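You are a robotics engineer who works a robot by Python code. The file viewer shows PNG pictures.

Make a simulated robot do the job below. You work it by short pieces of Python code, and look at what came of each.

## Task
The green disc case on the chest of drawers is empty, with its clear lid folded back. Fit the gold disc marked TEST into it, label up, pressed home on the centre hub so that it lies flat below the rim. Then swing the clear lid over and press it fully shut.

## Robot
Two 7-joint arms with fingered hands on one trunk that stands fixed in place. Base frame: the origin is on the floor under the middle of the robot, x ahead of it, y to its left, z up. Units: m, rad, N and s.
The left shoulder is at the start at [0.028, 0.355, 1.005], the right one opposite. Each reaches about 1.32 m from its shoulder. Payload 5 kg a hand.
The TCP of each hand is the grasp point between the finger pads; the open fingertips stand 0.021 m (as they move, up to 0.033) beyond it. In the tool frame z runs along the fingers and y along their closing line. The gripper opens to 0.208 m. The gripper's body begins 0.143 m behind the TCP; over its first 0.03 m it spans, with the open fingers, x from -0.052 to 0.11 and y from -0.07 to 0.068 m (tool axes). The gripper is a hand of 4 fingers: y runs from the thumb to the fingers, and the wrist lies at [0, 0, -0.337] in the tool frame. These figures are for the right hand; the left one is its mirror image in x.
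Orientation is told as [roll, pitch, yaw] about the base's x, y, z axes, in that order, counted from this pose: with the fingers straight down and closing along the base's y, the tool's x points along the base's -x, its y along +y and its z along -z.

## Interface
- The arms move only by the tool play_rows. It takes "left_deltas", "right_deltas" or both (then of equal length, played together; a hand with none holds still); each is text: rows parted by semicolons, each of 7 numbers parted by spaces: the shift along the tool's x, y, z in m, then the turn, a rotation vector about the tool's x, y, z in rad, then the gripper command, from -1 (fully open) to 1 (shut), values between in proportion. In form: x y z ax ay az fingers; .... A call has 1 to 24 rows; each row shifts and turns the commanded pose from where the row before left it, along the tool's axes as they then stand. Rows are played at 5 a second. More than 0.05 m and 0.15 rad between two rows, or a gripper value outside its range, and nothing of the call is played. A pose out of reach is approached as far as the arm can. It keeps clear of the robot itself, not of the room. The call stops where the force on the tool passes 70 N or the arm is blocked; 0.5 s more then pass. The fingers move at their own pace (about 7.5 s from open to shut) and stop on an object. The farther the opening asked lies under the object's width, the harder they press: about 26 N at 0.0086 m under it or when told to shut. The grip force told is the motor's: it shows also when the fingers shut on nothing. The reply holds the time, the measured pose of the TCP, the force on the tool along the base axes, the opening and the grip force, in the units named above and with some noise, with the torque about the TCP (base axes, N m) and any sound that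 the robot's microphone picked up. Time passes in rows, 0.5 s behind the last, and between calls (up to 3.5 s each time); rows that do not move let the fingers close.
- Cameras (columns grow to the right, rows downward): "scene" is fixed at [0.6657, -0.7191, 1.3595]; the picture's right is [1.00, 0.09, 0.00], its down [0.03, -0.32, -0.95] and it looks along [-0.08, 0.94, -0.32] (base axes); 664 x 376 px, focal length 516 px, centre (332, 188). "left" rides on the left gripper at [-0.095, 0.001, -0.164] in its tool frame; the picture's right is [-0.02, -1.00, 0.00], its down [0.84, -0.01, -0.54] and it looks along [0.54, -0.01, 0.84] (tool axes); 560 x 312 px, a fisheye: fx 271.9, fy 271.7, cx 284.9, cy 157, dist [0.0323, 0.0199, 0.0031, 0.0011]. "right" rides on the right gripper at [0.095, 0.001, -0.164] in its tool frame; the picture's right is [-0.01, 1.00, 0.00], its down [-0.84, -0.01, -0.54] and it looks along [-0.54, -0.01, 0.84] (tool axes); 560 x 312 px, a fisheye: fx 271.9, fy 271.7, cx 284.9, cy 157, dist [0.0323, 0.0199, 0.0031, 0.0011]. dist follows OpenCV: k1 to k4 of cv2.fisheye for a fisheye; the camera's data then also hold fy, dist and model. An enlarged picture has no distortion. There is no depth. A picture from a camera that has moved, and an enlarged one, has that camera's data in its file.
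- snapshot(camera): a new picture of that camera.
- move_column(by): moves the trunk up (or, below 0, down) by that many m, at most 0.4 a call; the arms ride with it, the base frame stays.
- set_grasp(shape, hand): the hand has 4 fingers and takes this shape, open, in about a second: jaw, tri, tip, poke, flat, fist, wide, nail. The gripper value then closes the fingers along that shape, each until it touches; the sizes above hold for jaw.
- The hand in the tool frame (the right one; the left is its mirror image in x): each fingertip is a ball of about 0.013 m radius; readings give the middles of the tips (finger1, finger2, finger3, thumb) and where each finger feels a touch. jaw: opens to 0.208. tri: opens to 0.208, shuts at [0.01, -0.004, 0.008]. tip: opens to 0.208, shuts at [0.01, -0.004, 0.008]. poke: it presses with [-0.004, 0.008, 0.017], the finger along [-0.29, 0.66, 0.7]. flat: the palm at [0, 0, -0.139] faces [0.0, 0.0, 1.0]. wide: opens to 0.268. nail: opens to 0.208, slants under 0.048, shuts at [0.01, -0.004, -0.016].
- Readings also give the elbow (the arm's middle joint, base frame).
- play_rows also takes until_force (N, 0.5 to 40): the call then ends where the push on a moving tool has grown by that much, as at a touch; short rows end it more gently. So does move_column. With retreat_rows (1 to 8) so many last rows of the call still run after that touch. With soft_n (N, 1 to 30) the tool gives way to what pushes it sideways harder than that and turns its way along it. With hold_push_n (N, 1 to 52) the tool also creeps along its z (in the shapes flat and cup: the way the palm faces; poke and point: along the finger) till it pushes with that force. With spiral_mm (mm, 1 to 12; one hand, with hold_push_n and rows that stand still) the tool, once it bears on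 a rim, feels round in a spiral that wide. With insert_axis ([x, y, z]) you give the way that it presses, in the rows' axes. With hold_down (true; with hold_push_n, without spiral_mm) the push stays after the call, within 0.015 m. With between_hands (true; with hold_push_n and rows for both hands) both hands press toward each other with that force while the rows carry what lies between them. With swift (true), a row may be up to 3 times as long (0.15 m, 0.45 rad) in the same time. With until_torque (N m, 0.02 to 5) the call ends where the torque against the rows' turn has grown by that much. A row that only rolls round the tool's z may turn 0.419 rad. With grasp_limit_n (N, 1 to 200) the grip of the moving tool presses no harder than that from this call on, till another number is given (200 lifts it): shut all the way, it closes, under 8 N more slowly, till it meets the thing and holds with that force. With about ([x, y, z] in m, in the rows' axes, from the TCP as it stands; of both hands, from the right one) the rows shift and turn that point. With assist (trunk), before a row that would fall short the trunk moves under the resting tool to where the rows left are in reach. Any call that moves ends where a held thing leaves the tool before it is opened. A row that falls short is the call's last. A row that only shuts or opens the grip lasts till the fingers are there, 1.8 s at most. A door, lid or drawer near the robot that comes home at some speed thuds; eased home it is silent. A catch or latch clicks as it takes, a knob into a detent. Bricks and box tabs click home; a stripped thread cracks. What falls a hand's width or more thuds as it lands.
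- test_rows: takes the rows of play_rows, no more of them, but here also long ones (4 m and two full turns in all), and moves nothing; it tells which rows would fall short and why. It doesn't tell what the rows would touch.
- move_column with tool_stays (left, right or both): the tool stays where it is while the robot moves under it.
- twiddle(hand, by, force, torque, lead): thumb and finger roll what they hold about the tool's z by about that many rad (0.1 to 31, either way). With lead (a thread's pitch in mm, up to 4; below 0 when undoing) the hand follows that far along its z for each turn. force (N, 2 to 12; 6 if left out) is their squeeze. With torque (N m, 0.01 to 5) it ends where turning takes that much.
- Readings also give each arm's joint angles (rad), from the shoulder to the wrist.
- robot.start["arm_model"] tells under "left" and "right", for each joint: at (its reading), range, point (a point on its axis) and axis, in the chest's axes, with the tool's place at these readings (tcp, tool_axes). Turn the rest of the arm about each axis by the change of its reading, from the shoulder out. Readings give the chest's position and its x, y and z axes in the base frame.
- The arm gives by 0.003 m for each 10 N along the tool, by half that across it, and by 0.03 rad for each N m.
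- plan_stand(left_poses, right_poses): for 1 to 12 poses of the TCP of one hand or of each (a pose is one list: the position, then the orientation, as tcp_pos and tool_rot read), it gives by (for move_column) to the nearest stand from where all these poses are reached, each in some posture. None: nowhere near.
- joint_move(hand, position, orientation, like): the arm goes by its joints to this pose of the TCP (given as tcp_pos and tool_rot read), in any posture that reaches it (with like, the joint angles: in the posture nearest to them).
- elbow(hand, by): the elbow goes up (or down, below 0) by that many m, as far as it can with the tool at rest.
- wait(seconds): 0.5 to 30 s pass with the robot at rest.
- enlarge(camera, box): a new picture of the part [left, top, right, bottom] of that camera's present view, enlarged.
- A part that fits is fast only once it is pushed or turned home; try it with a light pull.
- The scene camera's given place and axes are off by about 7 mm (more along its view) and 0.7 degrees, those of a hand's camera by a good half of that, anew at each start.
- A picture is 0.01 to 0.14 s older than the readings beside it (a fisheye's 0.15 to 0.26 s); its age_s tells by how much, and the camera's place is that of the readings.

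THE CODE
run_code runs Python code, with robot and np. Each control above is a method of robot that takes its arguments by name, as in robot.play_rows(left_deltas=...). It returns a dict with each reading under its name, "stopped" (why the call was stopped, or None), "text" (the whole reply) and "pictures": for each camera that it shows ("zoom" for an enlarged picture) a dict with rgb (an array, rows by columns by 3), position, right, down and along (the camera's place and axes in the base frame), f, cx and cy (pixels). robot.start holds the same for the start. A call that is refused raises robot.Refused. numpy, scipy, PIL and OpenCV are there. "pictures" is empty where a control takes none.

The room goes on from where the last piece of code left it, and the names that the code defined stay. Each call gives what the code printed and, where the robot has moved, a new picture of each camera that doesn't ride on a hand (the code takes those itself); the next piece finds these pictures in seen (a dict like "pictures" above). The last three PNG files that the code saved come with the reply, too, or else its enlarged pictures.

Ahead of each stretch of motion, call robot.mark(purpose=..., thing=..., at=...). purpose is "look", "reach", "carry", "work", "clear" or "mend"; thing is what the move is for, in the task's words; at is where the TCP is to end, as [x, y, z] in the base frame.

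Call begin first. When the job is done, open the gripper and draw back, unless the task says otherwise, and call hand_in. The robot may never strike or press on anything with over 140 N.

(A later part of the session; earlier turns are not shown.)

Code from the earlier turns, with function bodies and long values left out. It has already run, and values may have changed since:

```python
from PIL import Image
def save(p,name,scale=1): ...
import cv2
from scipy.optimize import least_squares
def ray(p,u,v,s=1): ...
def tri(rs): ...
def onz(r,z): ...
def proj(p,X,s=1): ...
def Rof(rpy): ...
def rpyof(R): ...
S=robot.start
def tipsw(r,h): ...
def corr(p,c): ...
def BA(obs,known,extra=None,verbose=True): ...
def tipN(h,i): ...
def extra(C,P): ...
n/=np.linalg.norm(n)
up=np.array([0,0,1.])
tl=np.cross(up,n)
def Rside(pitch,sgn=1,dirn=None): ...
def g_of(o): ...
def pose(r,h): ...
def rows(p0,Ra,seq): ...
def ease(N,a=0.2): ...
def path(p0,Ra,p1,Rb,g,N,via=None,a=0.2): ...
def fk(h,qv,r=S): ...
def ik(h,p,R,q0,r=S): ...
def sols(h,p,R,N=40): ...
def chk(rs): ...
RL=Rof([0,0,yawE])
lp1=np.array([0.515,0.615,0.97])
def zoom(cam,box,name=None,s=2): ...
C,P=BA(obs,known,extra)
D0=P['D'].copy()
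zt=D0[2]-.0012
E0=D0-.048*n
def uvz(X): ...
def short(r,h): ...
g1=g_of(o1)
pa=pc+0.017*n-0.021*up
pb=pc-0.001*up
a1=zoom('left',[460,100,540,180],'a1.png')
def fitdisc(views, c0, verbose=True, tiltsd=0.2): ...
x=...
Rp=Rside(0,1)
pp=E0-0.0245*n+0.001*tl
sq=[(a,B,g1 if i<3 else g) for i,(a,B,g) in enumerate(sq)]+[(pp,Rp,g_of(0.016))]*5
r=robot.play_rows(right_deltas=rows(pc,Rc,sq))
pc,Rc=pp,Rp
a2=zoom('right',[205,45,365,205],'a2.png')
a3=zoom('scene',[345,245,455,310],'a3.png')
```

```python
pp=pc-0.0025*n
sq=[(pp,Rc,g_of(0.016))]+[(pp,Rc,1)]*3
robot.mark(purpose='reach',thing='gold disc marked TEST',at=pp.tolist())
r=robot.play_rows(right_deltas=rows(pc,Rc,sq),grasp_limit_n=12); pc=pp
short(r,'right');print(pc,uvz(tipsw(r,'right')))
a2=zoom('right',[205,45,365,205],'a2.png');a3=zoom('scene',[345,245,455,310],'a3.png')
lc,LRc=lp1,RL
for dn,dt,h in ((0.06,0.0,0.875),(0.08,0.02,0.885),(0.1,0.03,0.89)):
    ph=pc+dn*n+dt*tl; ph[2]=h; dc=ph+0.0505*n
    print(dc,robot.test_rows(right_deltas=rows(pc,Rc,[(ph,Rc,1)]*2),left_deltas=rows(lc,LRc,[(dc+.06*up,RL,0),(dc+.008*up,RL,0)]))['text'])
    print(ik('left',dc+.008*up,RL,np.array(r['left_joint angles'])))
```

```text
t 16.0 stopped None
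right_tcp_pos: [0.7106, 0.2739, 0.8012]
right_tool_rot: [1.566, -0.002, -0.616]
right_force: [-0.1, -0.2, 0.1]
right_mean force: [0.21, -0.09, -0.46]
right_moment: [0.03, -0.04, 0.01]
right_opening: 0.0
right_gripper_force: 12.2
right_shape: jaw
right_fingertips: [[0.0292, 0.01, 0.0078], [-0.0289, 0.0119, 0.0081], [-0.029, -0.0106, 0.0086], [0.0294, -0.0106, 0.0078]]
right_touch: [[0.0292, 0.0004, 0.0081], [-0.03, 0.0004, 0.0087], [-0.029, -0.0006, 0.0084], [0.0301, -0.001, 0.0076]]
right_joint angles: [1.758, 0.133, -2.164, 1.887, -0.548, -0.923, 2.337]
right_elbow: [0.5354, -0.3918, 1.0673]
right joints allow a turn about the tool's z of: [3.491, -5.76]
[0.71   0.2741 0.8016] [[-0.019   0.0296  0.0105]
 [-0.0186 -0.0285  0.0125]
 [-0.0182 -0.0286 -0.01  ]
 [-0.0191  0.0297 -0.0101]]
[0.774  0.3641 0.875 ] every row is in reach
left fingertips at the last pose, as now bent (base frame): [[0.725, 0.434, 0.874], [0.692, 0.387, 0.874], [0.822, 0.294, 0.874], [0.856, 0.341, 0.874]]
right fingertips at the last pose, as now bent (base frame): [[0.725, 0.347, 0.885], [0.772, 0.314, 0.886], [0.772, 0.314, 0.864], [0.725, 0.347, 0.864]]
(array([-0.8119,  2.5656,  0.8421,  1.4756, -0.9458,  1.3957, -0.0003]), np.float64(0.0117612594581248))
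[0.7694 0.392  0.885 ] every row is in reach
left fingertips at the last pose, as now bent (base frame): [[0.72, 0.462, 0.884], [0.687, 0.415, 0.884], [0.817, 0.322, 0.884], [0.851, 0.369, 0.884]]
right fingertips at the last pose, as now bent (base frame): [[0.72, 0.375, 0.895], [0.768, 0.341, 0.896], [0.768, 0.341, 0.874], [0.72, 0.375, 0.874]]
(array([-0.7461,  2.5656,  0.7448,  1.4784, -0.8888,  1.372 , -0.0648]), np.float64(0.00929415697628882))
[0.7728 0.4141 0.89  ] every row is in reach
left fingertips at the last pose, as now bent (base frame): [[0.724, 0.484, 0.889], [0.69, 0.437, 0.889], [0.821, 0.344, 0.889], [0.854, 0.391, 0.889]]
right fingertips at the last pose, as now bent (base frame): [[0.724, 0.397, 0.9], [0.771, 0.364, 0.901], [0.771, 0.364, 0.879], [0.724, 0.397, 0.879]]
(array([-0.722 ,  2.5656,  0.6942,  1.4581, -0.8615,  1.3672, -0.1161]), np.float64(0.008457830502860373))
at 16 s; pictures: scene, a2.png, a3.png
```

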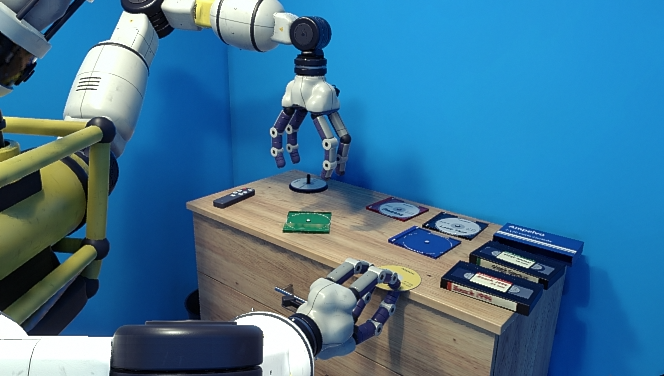

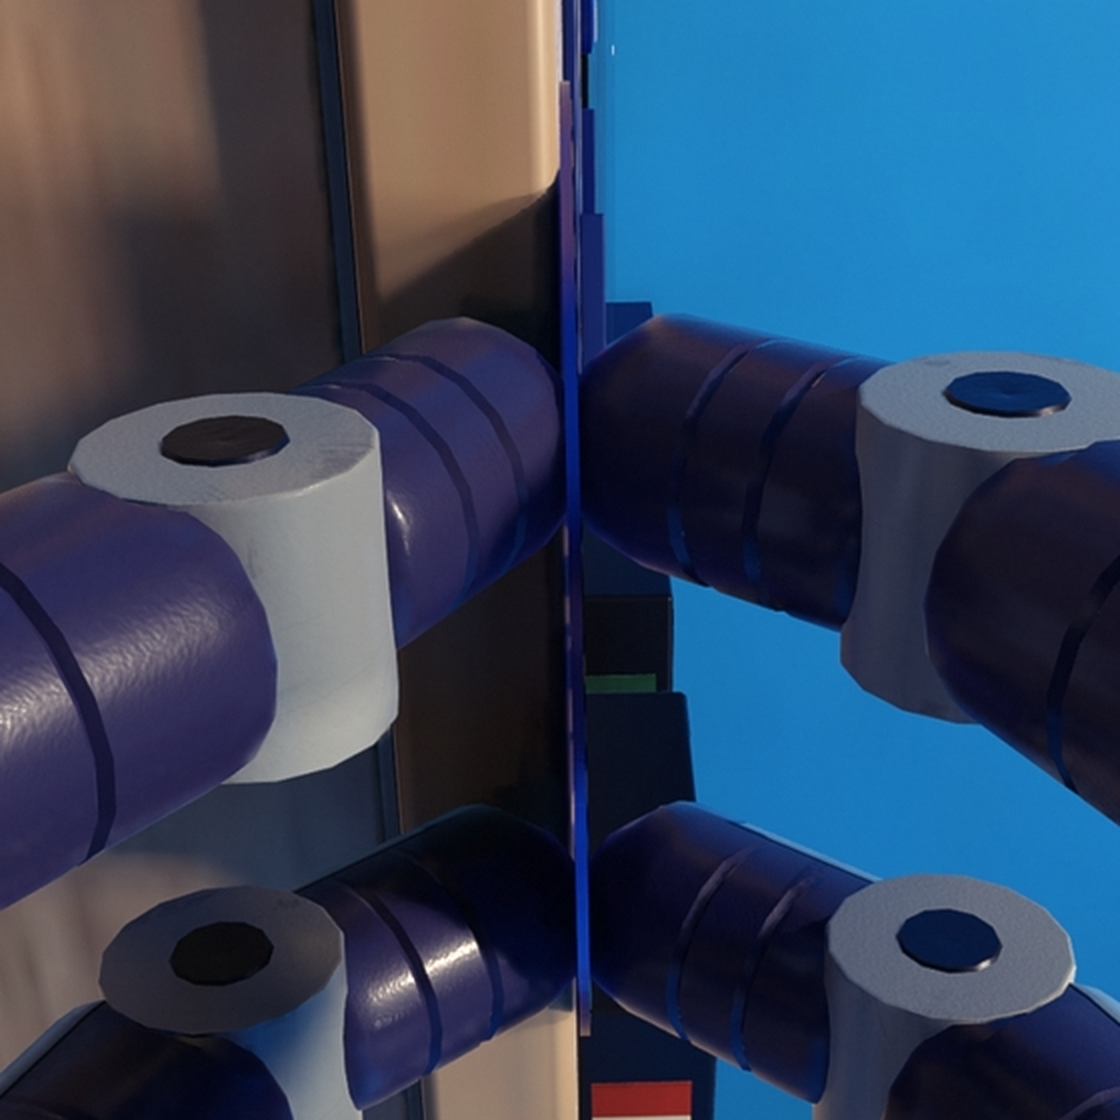

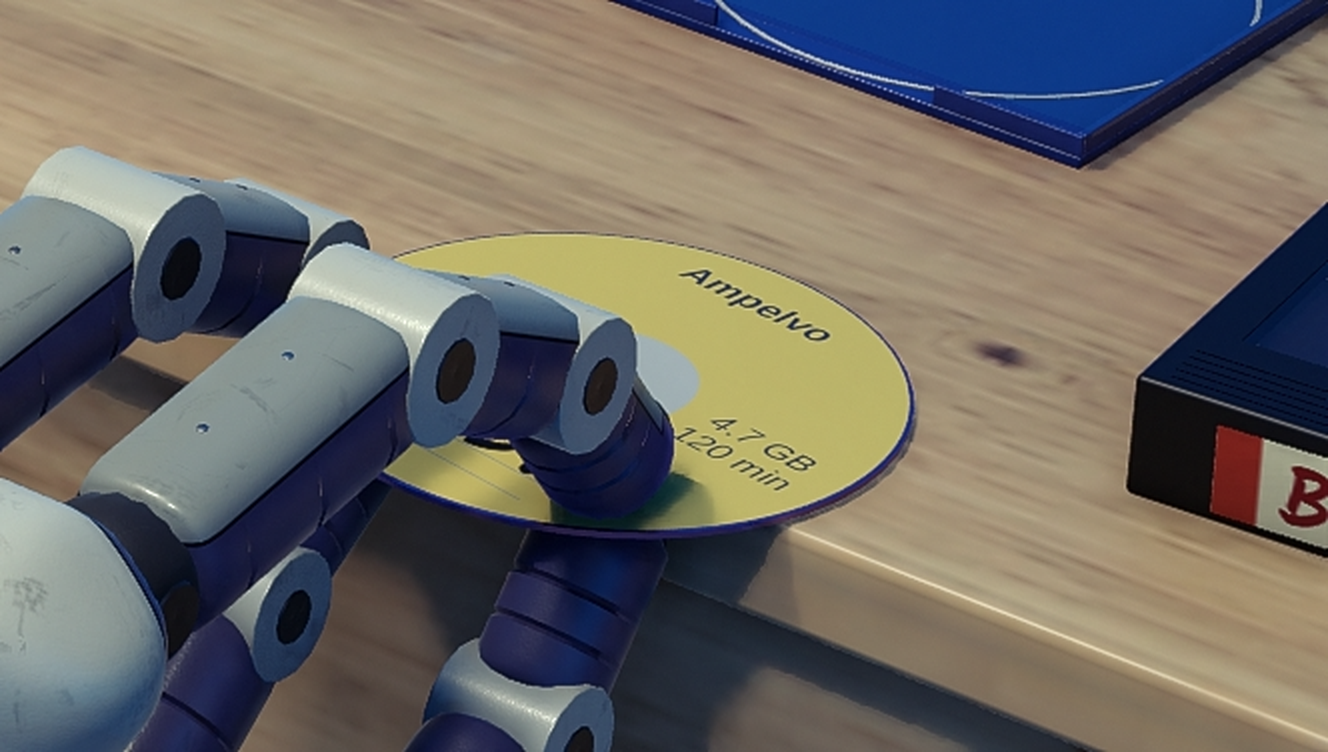

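```python
ph=pc+0.065*n+0.03*tl; ph[2]=0.885; dc=ph+0.0505*n
N=16
sqR=path(pc,Rc,ph,Rc,1,12,via=pc+0.085*up-0.003*n)+[(ph,Rc,1)]*4
lh=dc+0.045*up
sqL=path(lc,LRc,lh,RL,g_of(0.132),N,via=lh+0.065*up+0.03*n+0.03*tl)
for a,_,_ in sqR[:7]: print(uvz(a+Rc@[0,-.011,.008]))
robot.mark(purpose='carry',thing='gold disc marked TEST',at=ph.tolist())
r=robot.play_rows(right_deltas=rows(pc,Rc,sqR),left_deltas=rows(lc,LRc,sqL)); pc=ph; lc=lh
short(r,'both');print(pc,lc)
a1=zoom('left',[175,30,395,250],'a1.png');a2=zoom('right',[215,10,415,210],'a2.png');u,v=proj(corr(S['pictures']['scene'],C['s']),dc);a3=zoom('scene',[u-55,v-40,u+55,v+25],'a3.png')
```

```text
[[-0.0191  0.001  -0.0063]]
[[-0.019   0.0012  0.0041]]
[[-0.0176  0.0021  0.0188]]
[[-0.0147  0.0036  0.0322]]
[[-0.0103  0.0057  0.0437]]
[[-0.0043  0.0085  0.0534]]
[[0.0033 0.012  0.0611]]
t 19.5 stopped None
left_tcp_pos: [0.752, 0.3863, 0.929]
left_tool_rot: [0.003, 0.004, 0.953]
left_force: [-0.2, -0.3, -0.2]
left_moment: [0.0, 0.03, 0.03]
left_opening: 0.1344
left_gripper_force: 0.0
left_shape: jaw
left_fingertips: [[-0.0297, 0.0797, 0.0093], [0.0286, 0.0793, 0.0089], [0.0285, -0.0793, 0.0097], [-0.0291, -0.0782, 0.0086]]
left_joint angles: [-0.759, 2.513, 0.874, 1.491, -0.949, 1.482, -0.007]
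left_elbow: [0.3499, 0.6329, 1.2914]
right_tcp_pos: [0.7225, 0.3446, 0.8853]
right_tool_rot: [1.565, 0.0, -0.618]
right_force: [-0.8, 0.4, -0.8]
right_moment: [-0.02, 0.01, -0.03]
right_opening: 0.0
right_gripper_force: 12.4
right_shape: jaw
right_fingertips: [[0.0292, 0.01, 0.0078], [-0.029, 0.0107, 0.0065], [-0.029, -0.0106, 0.0086], [0.0294, -0.0106, 0.0078]]
right_touch: [[0.029, -0.0008, 0.0077], [-0.0298, 0.0014, 0.0071], [-0.0292, -0.0014, 0.0085], [0.0295, -0.002, 0.008]]
right_joint angles: [1.876, 0.03, -2.086, 1.805, -0.367, -0.853, 2.32]
right_elbow: [0.5244, -0.3388, 1.1246]
left joints allow a turn about the tool's z of: [3.142, -2.967]
right joints allow a turn about the tool's z of: [3.142, -1.047]
[0.7232 0.3445 0.885 ] [0.7525 0.3856 0.93  ]
at 20 s; pictures: scene, a1.png, a2.png, a3.png
```

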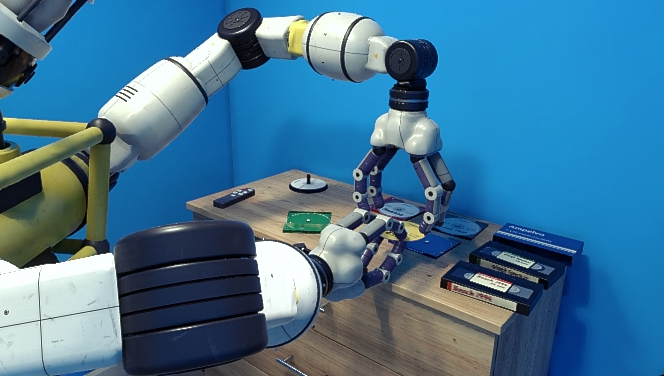

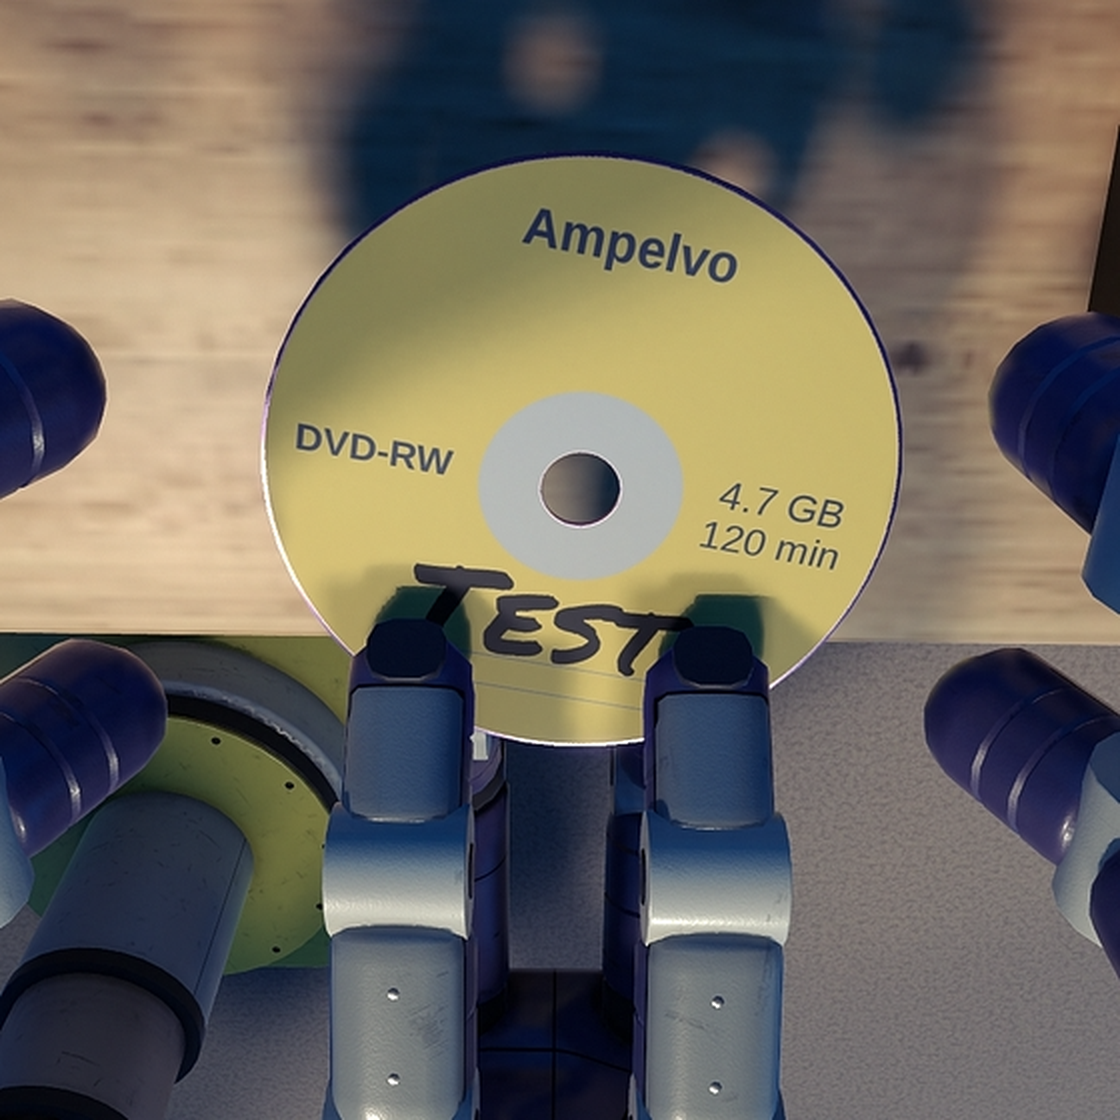

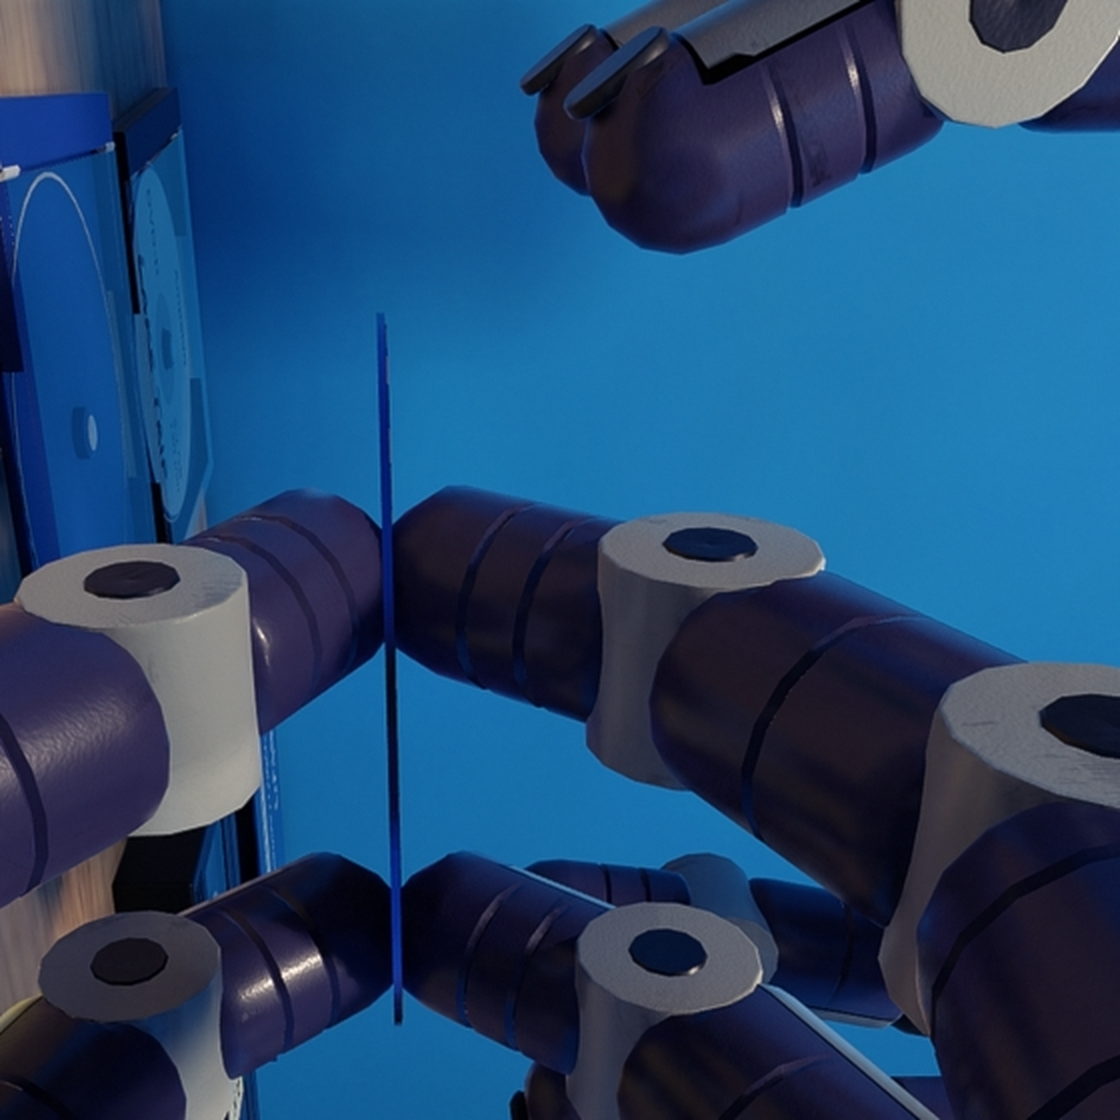

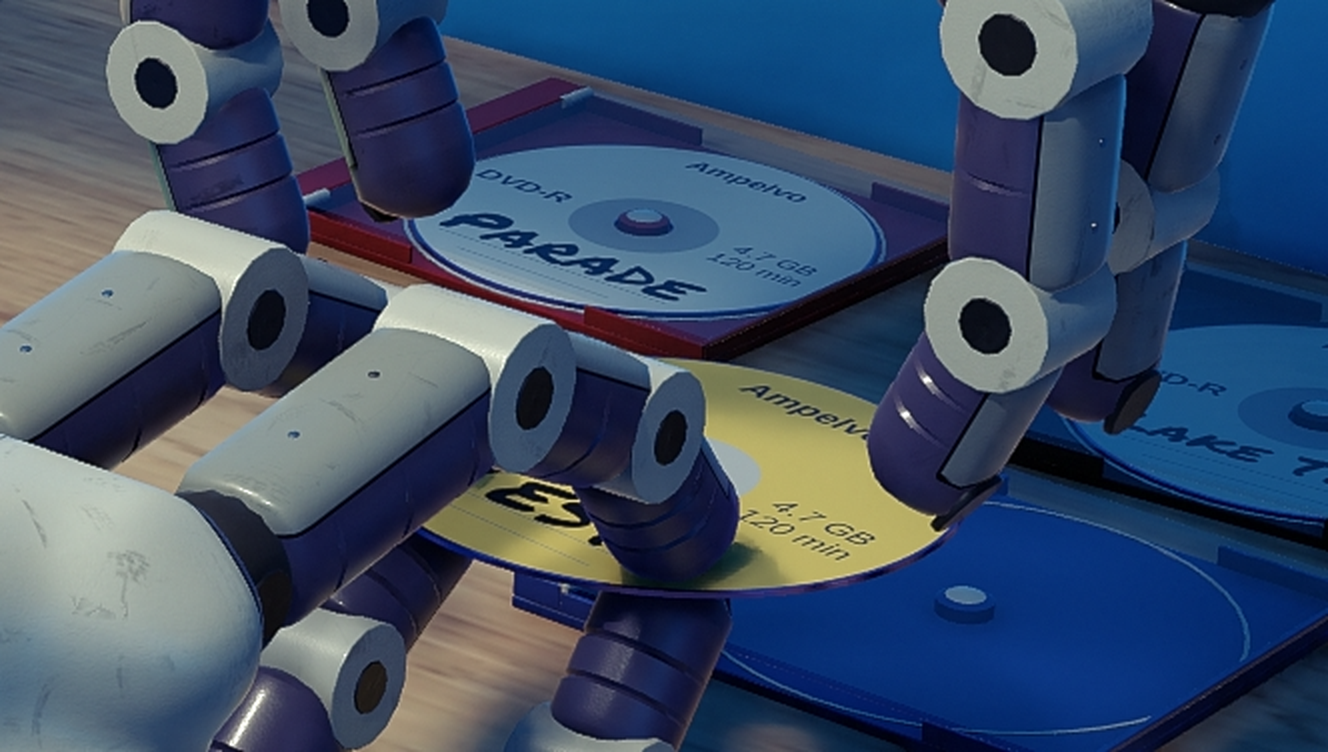

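```python
x=fitdisc([('l',a1,2,.06,[(590,153),(450,182),(340,258),(275,360),(262,450),(280,555),(330,635),(520,741),(600,745),(800,662),(870,578),(902,460),(880,340),(800,228),(700,171)]),
('l',a1,2,.0075,[(541,488),(621,488),(581,452),(581,525)]),
('s',a3,2,.06,[(680,361),(780,377),(870,410),(950,527),(880,565),(760,591),(560,580),(430,535)]),
('r',a2,2,.06,[(384,313),(402,1024)])][:3],dc,tiltsd=.01)
lp,lR=pose(r,'left'); print(lR.T@(x[:3]-lp))
for z in (.884,.885,.886): print(z,lR.T@(onz(ray(corr(a1,C['l']),581,489,2),z)-lp))
x2=fitdisc([('l',a1,2,.06,[(590,153),(450,182),(340,258),(275,360),(262,450),(280,555),(330,635),(520,741),(600,745),(800,662),(870,578),(902,460),(880,340),(800,228),(700,171)]),('l',a1,2,.0075,[(541,488),(621,488),(581,452),(581,525)])],dc,tiltsd=.01)
def overlay(p,k,balls=(),circles=(),pts=(),name='o.png',s=2):
    q=corr(p,C[k]); im=np.array(Image.fromarray(p['rgb']).resize((p['rgb'].shape[1]*s,p['rgb'].shape[0]*s),Image.LANCZOS))
    def dot(X,c,r=1):
        if (X-q['position'])@q['along']>0.01: cv2.circle(im,tuple(int(round(v)) for v in proj(q,X,s)),r,c,-1)
    for T in balls:
        d=T-q['position'];d/=np.linalg.norm(d);a=np.cross(d,[.1,.2,1]);a/=np.linalg.norm(a);b=np.cross(d,a)
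        for t in np.linspace(0,6.283,60): dot(T+.013*(a*np.cos(t)+b*np.sin(t)),(255,60,0))
    for c,rad in circles:
        for t in np.linspace(0,6.283,90): dot(c+rad*np.array([np.cos(t),np.sin(t),0]),(255,0,255))
    for X in pts: dot(X,(255,0,0),2)
    Image.fromarray(im).save(name)
B=list(tipsw(r,'left'))+list(tipsw(r,'right'))
overlay(a1,'l',B,[(x[:3],.06),(x[:3],.0075)],name='o1.png');overlay(a2,'r',B,[(x[:3],.06)],name='o2.png')
```

```text
disc [ 0.7547  0.3829  0.885  -0.0208  0.0198] rms mm 0.9496656247863252
[ 0.001  -0.0043  0.044 ]
0.884 [ 0.0012 -0.0048  0.045 ]
0.885 [ 0.0007 -0.0048  0.044 ]
0.886 [ 0.0003 -0.0047  0.043 ]
disc [ 0.7547  0.382   0.8832  0.0036 -0.0015] rms mm 0.1796916923756698
at 20 s; pictures: o1.png, o2.png
```

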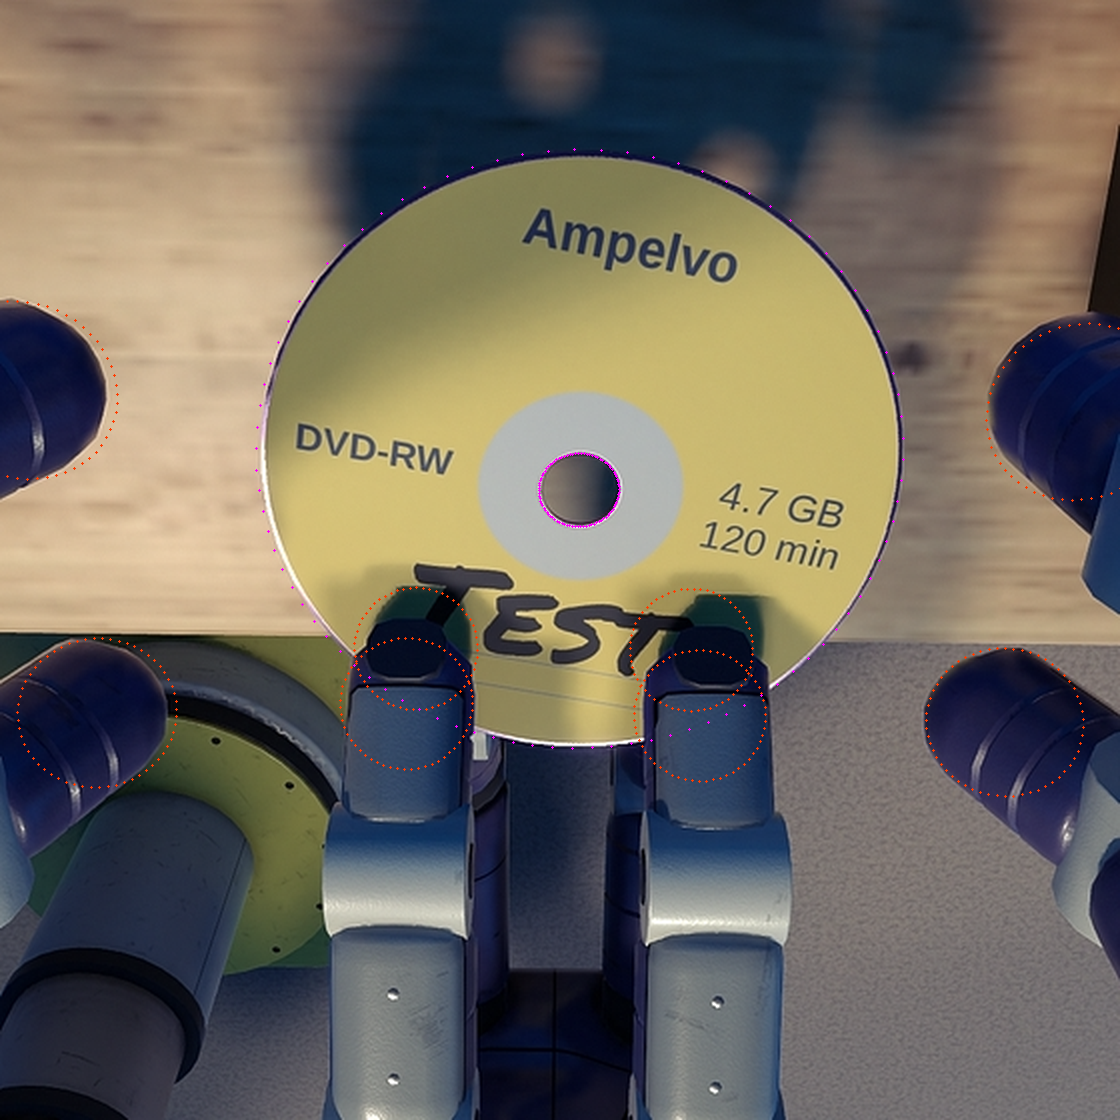

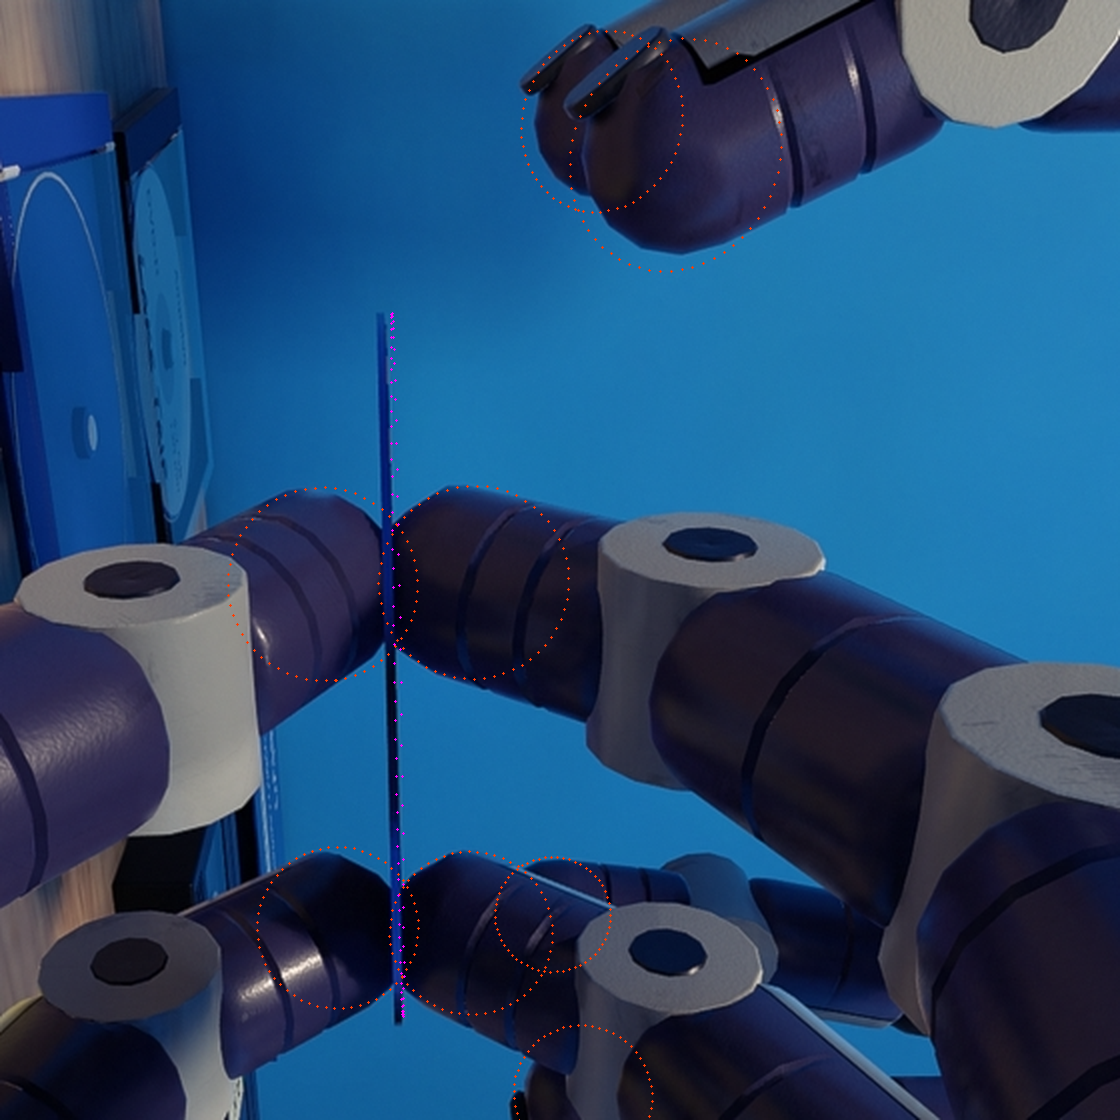

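```python
lt=lc+LRc@np.array([0.0012,-0.0047,0.037])
sqL=path(lc,LRc,lt,LRc,g_of(0.117),8,via=lt+0.022*up)
sqL=[(a,B_,g_of(.132) if i<4 else g) for i,(a,B_,g) in enumerate(sqL)]
robot.mark(purpose='reach',thing='gold disc marked TEST',at=lt.tolist())
r=robot.play_rows(left_deltas=rows(lc,LRc,sqL)); lc=lt
short(r,'both');print(pc,lc)
a1=zoom('left',[165,40,405,280],'a1.png');a2=zoom('right',[225,5,345,125],'a2.png');a4=zoom('right',[240,130,330,220],'a4.png')
```

```text
t 21.6 stopped None
left_tcp_pos: [0.7534, 0.3827, 0.893]
left_tool_rot: [0.001, 0.004, 0.953]
left_force: [-1.3, -0.8, 0.7]
left_moment: [-0.01, -0.08, 0.0]
left_opening: 0.1141
left_gripper_force: 0.1
left_shape: jaw
left_fingertips: [[-0.0288, 0.0691, 0.0081], [0.0295, 0.0692, 0.0085], [0.0289, -0.0684, 0.0082], [-0.0292, -0.0707, 0.0093]]
left_joint angles: [-0.787, 2.513, 0.853, 1.52, -0.965, 1.422, 0.007]
left_elbow: [0.3585, 0.6318, 1.2809]
right_tcp_pos: [0.7225, 0.3446, 0.8854]
right_tool_rot: [1.565, 0.0, -0.618]
right_force: [-0.8, 0.2, -1.1]
right_moment: [-0.01, 0.0, -0.03]
right_opening: 0.0
right_gripper_force: 12.4
right_shape: jaw
right_fingertips: [[0.0292, 0.01, 0.0078], [-0.029, 0.0107, 0.0065], [-0.029, -0.0106, 0.0086], [0.0294, -0.0106, 0.0078]]
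right_touch: [[0.029, 0.0002, 0.0076], [-0.0298, 0.0014, 0.0074], [-0.0289, -0.0005, 0.0077], [0.0299, -0.0007, 0.0088]]
right_joint angles: [1.876, 0.03, -2.086, 1.805, -0.367, -0.853, 2.32]
right_elbow: [0.5244, -0.3388, 1.1246]
left joints allow a turn about the tool's z of: [3.142, -2.967]
[0.7232 0.3445 0.885 ] [0.7556 0.3819 0.893 ]
at 22 s; pictures: scene, a1.png, a2.png, a4.png
```

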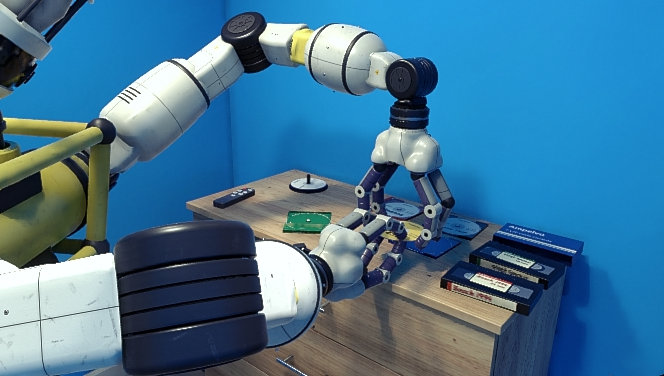

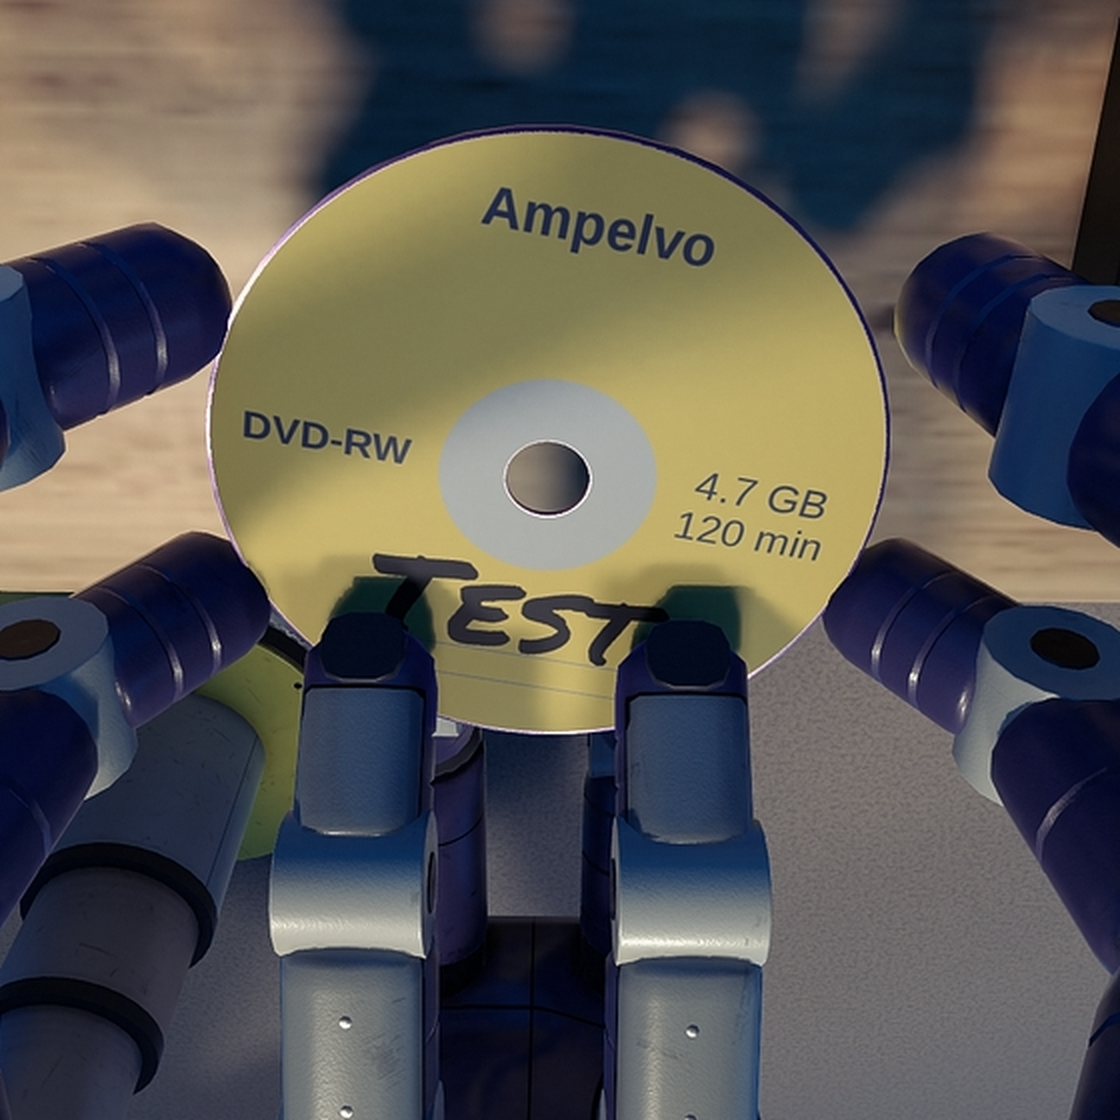

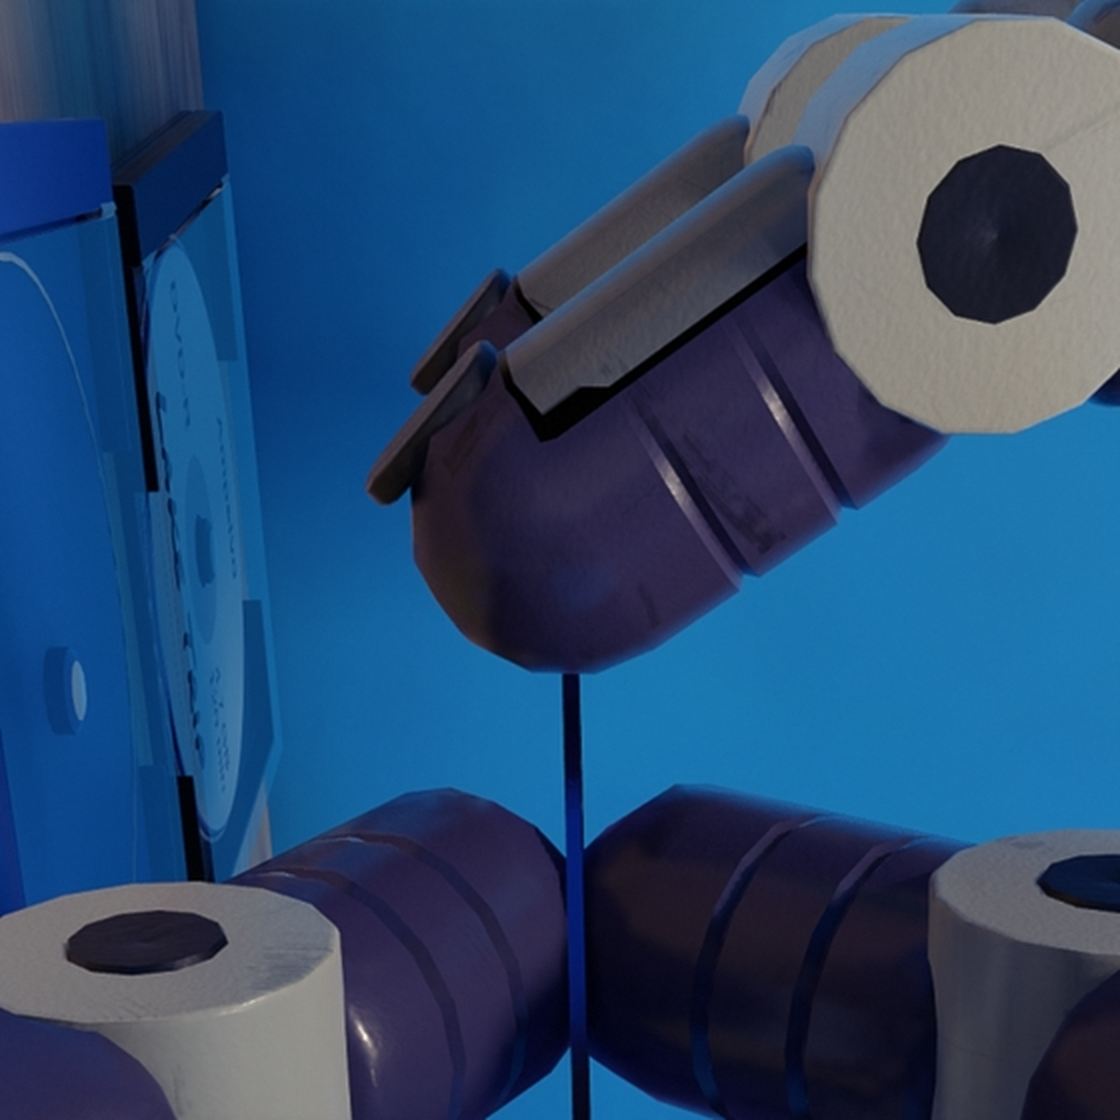

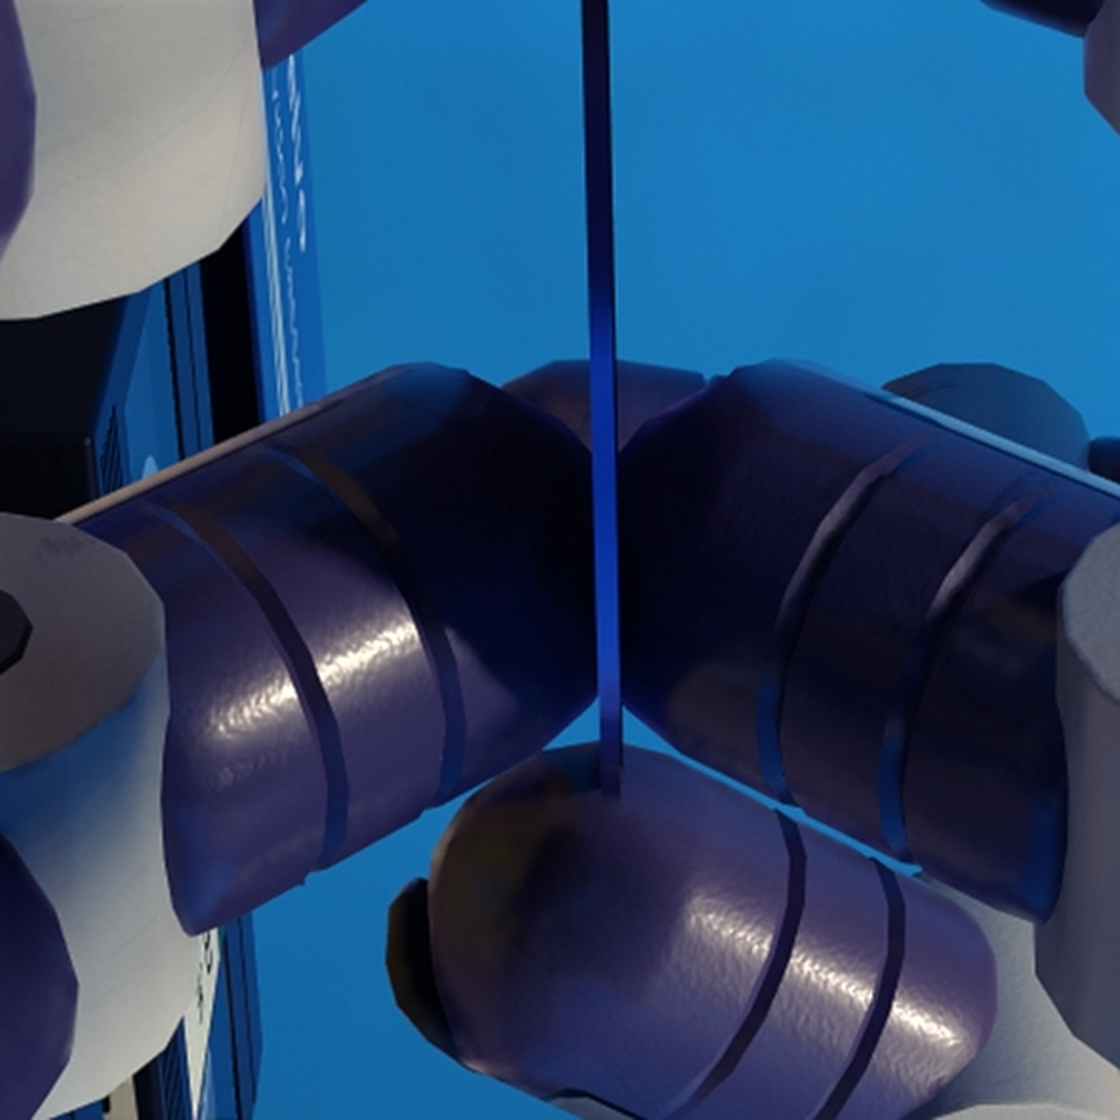

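```python
x=fitdisc([('l',a1,2,.06,[(550,128),(400,157),(290,236),(222,345),(206,420),(220,515),(310,642),(470,727),(560,735),(760,675),(860,555),(889,440),(868,325),(790,215),(680,148)]),('l',a1,2,.0075,[(505,479),(590,479),(548,441),(548,516)])],dc,tiltsd=.01)
lp,lR=pose(r,'left'); print(lR.T@(x[:3]-lp), lR.T@(np.array(a1['position'])-lp))
overlay(a1,'l',list(tipsw(r,'left')),[(x[:3],.06),(x[:3],.0075)],name='o1.png')
```

```text
disc [0.7533 0.3809 0.885  0.0025 0.0056] rms mm 0.303980997023675
[ 0.0015 -0.001   0.008 ] [-0.0954  0.0002 -0.1632]
at 22 s; pictures: o1.png
```

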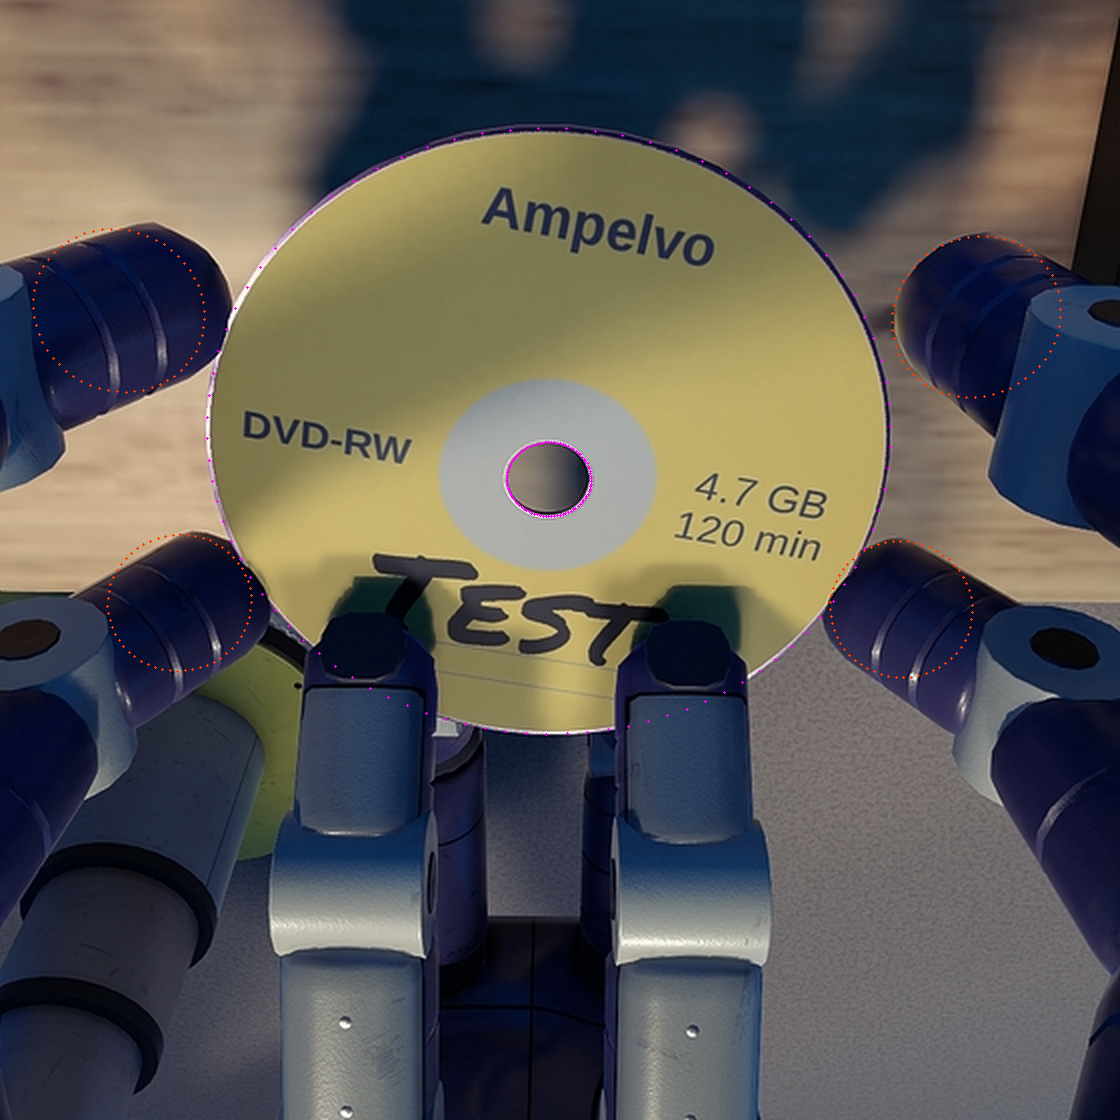

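```python
r=robot.wait(seconds=0.5); short(r,'both')
a1=zoom('left',[165,40,405,280]);overlay(a1,'l',list(tipsw(r,'left')),[(x[:3],.06),(x[:3],.0075)],name='o1.png')
```

```text
t 22.1 stopped None
left_tcp_pos: [0.7535, 0.3827, 0.8929]
left_tool_rot: [0.001, 0.004, 0.953]
left_force: [0.2, 0.4, 1.2]
left_mean force: [-0.28, -0.22, 0.23]
left_moment: [0.0, -0.03, 0.0]
left_opening: 0.117
left_gripper_force: 0.1
left_shape: jaw
left_fingertips: [[-0.0289, 0.0719, 0.0074], [0.0285, 0.0718, 0.0078], [0.0292, -0.0705, 0.0082], [-0.0292, -0.0707, 0.0093]]
left_joint angles: [-0.787, 2.513, 0.853, 1.52, -0.963, 1.422, 0.007]
left_elbow: [0.3585, 0.6318, 1.2809]
right_tcp_pos: [0.7224, 0.3447, 0.8852]
right_tool_rot: [1.565, -0.002, -0.616]
right_force: [0.5, 0.0, 0.4]
right_mean force: [0.19, -0.18, -0.12]
right_moment: [0.0, 0.01, -0.04]
right_opening: 0.0
right_gripper_force: 12.1
right_shape: jaw
right_fingertips: [[0.0292, 0.01, 0.0078], [-0.0288, 0.0108, 0.0081], [-0.029, -0.0106, 0.0086], [0.0294, -0.0106, 0.0078]]
right_touch: [[0.0294, 0.0001, 0.0082], [-0.0305, 0.0008, 0.0065], [-0.0286, -0.0009, 0.0081], [0.0299, -0.0007, 0.008]]
right_joint angles: [1.876, 0.03, -2.086, 1.805, -0.367, -0.853, 2.32]
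right_elbow: [0.5244, -0.3388, 1.1246]
at 22 s; pictures: scene, o1.png
```

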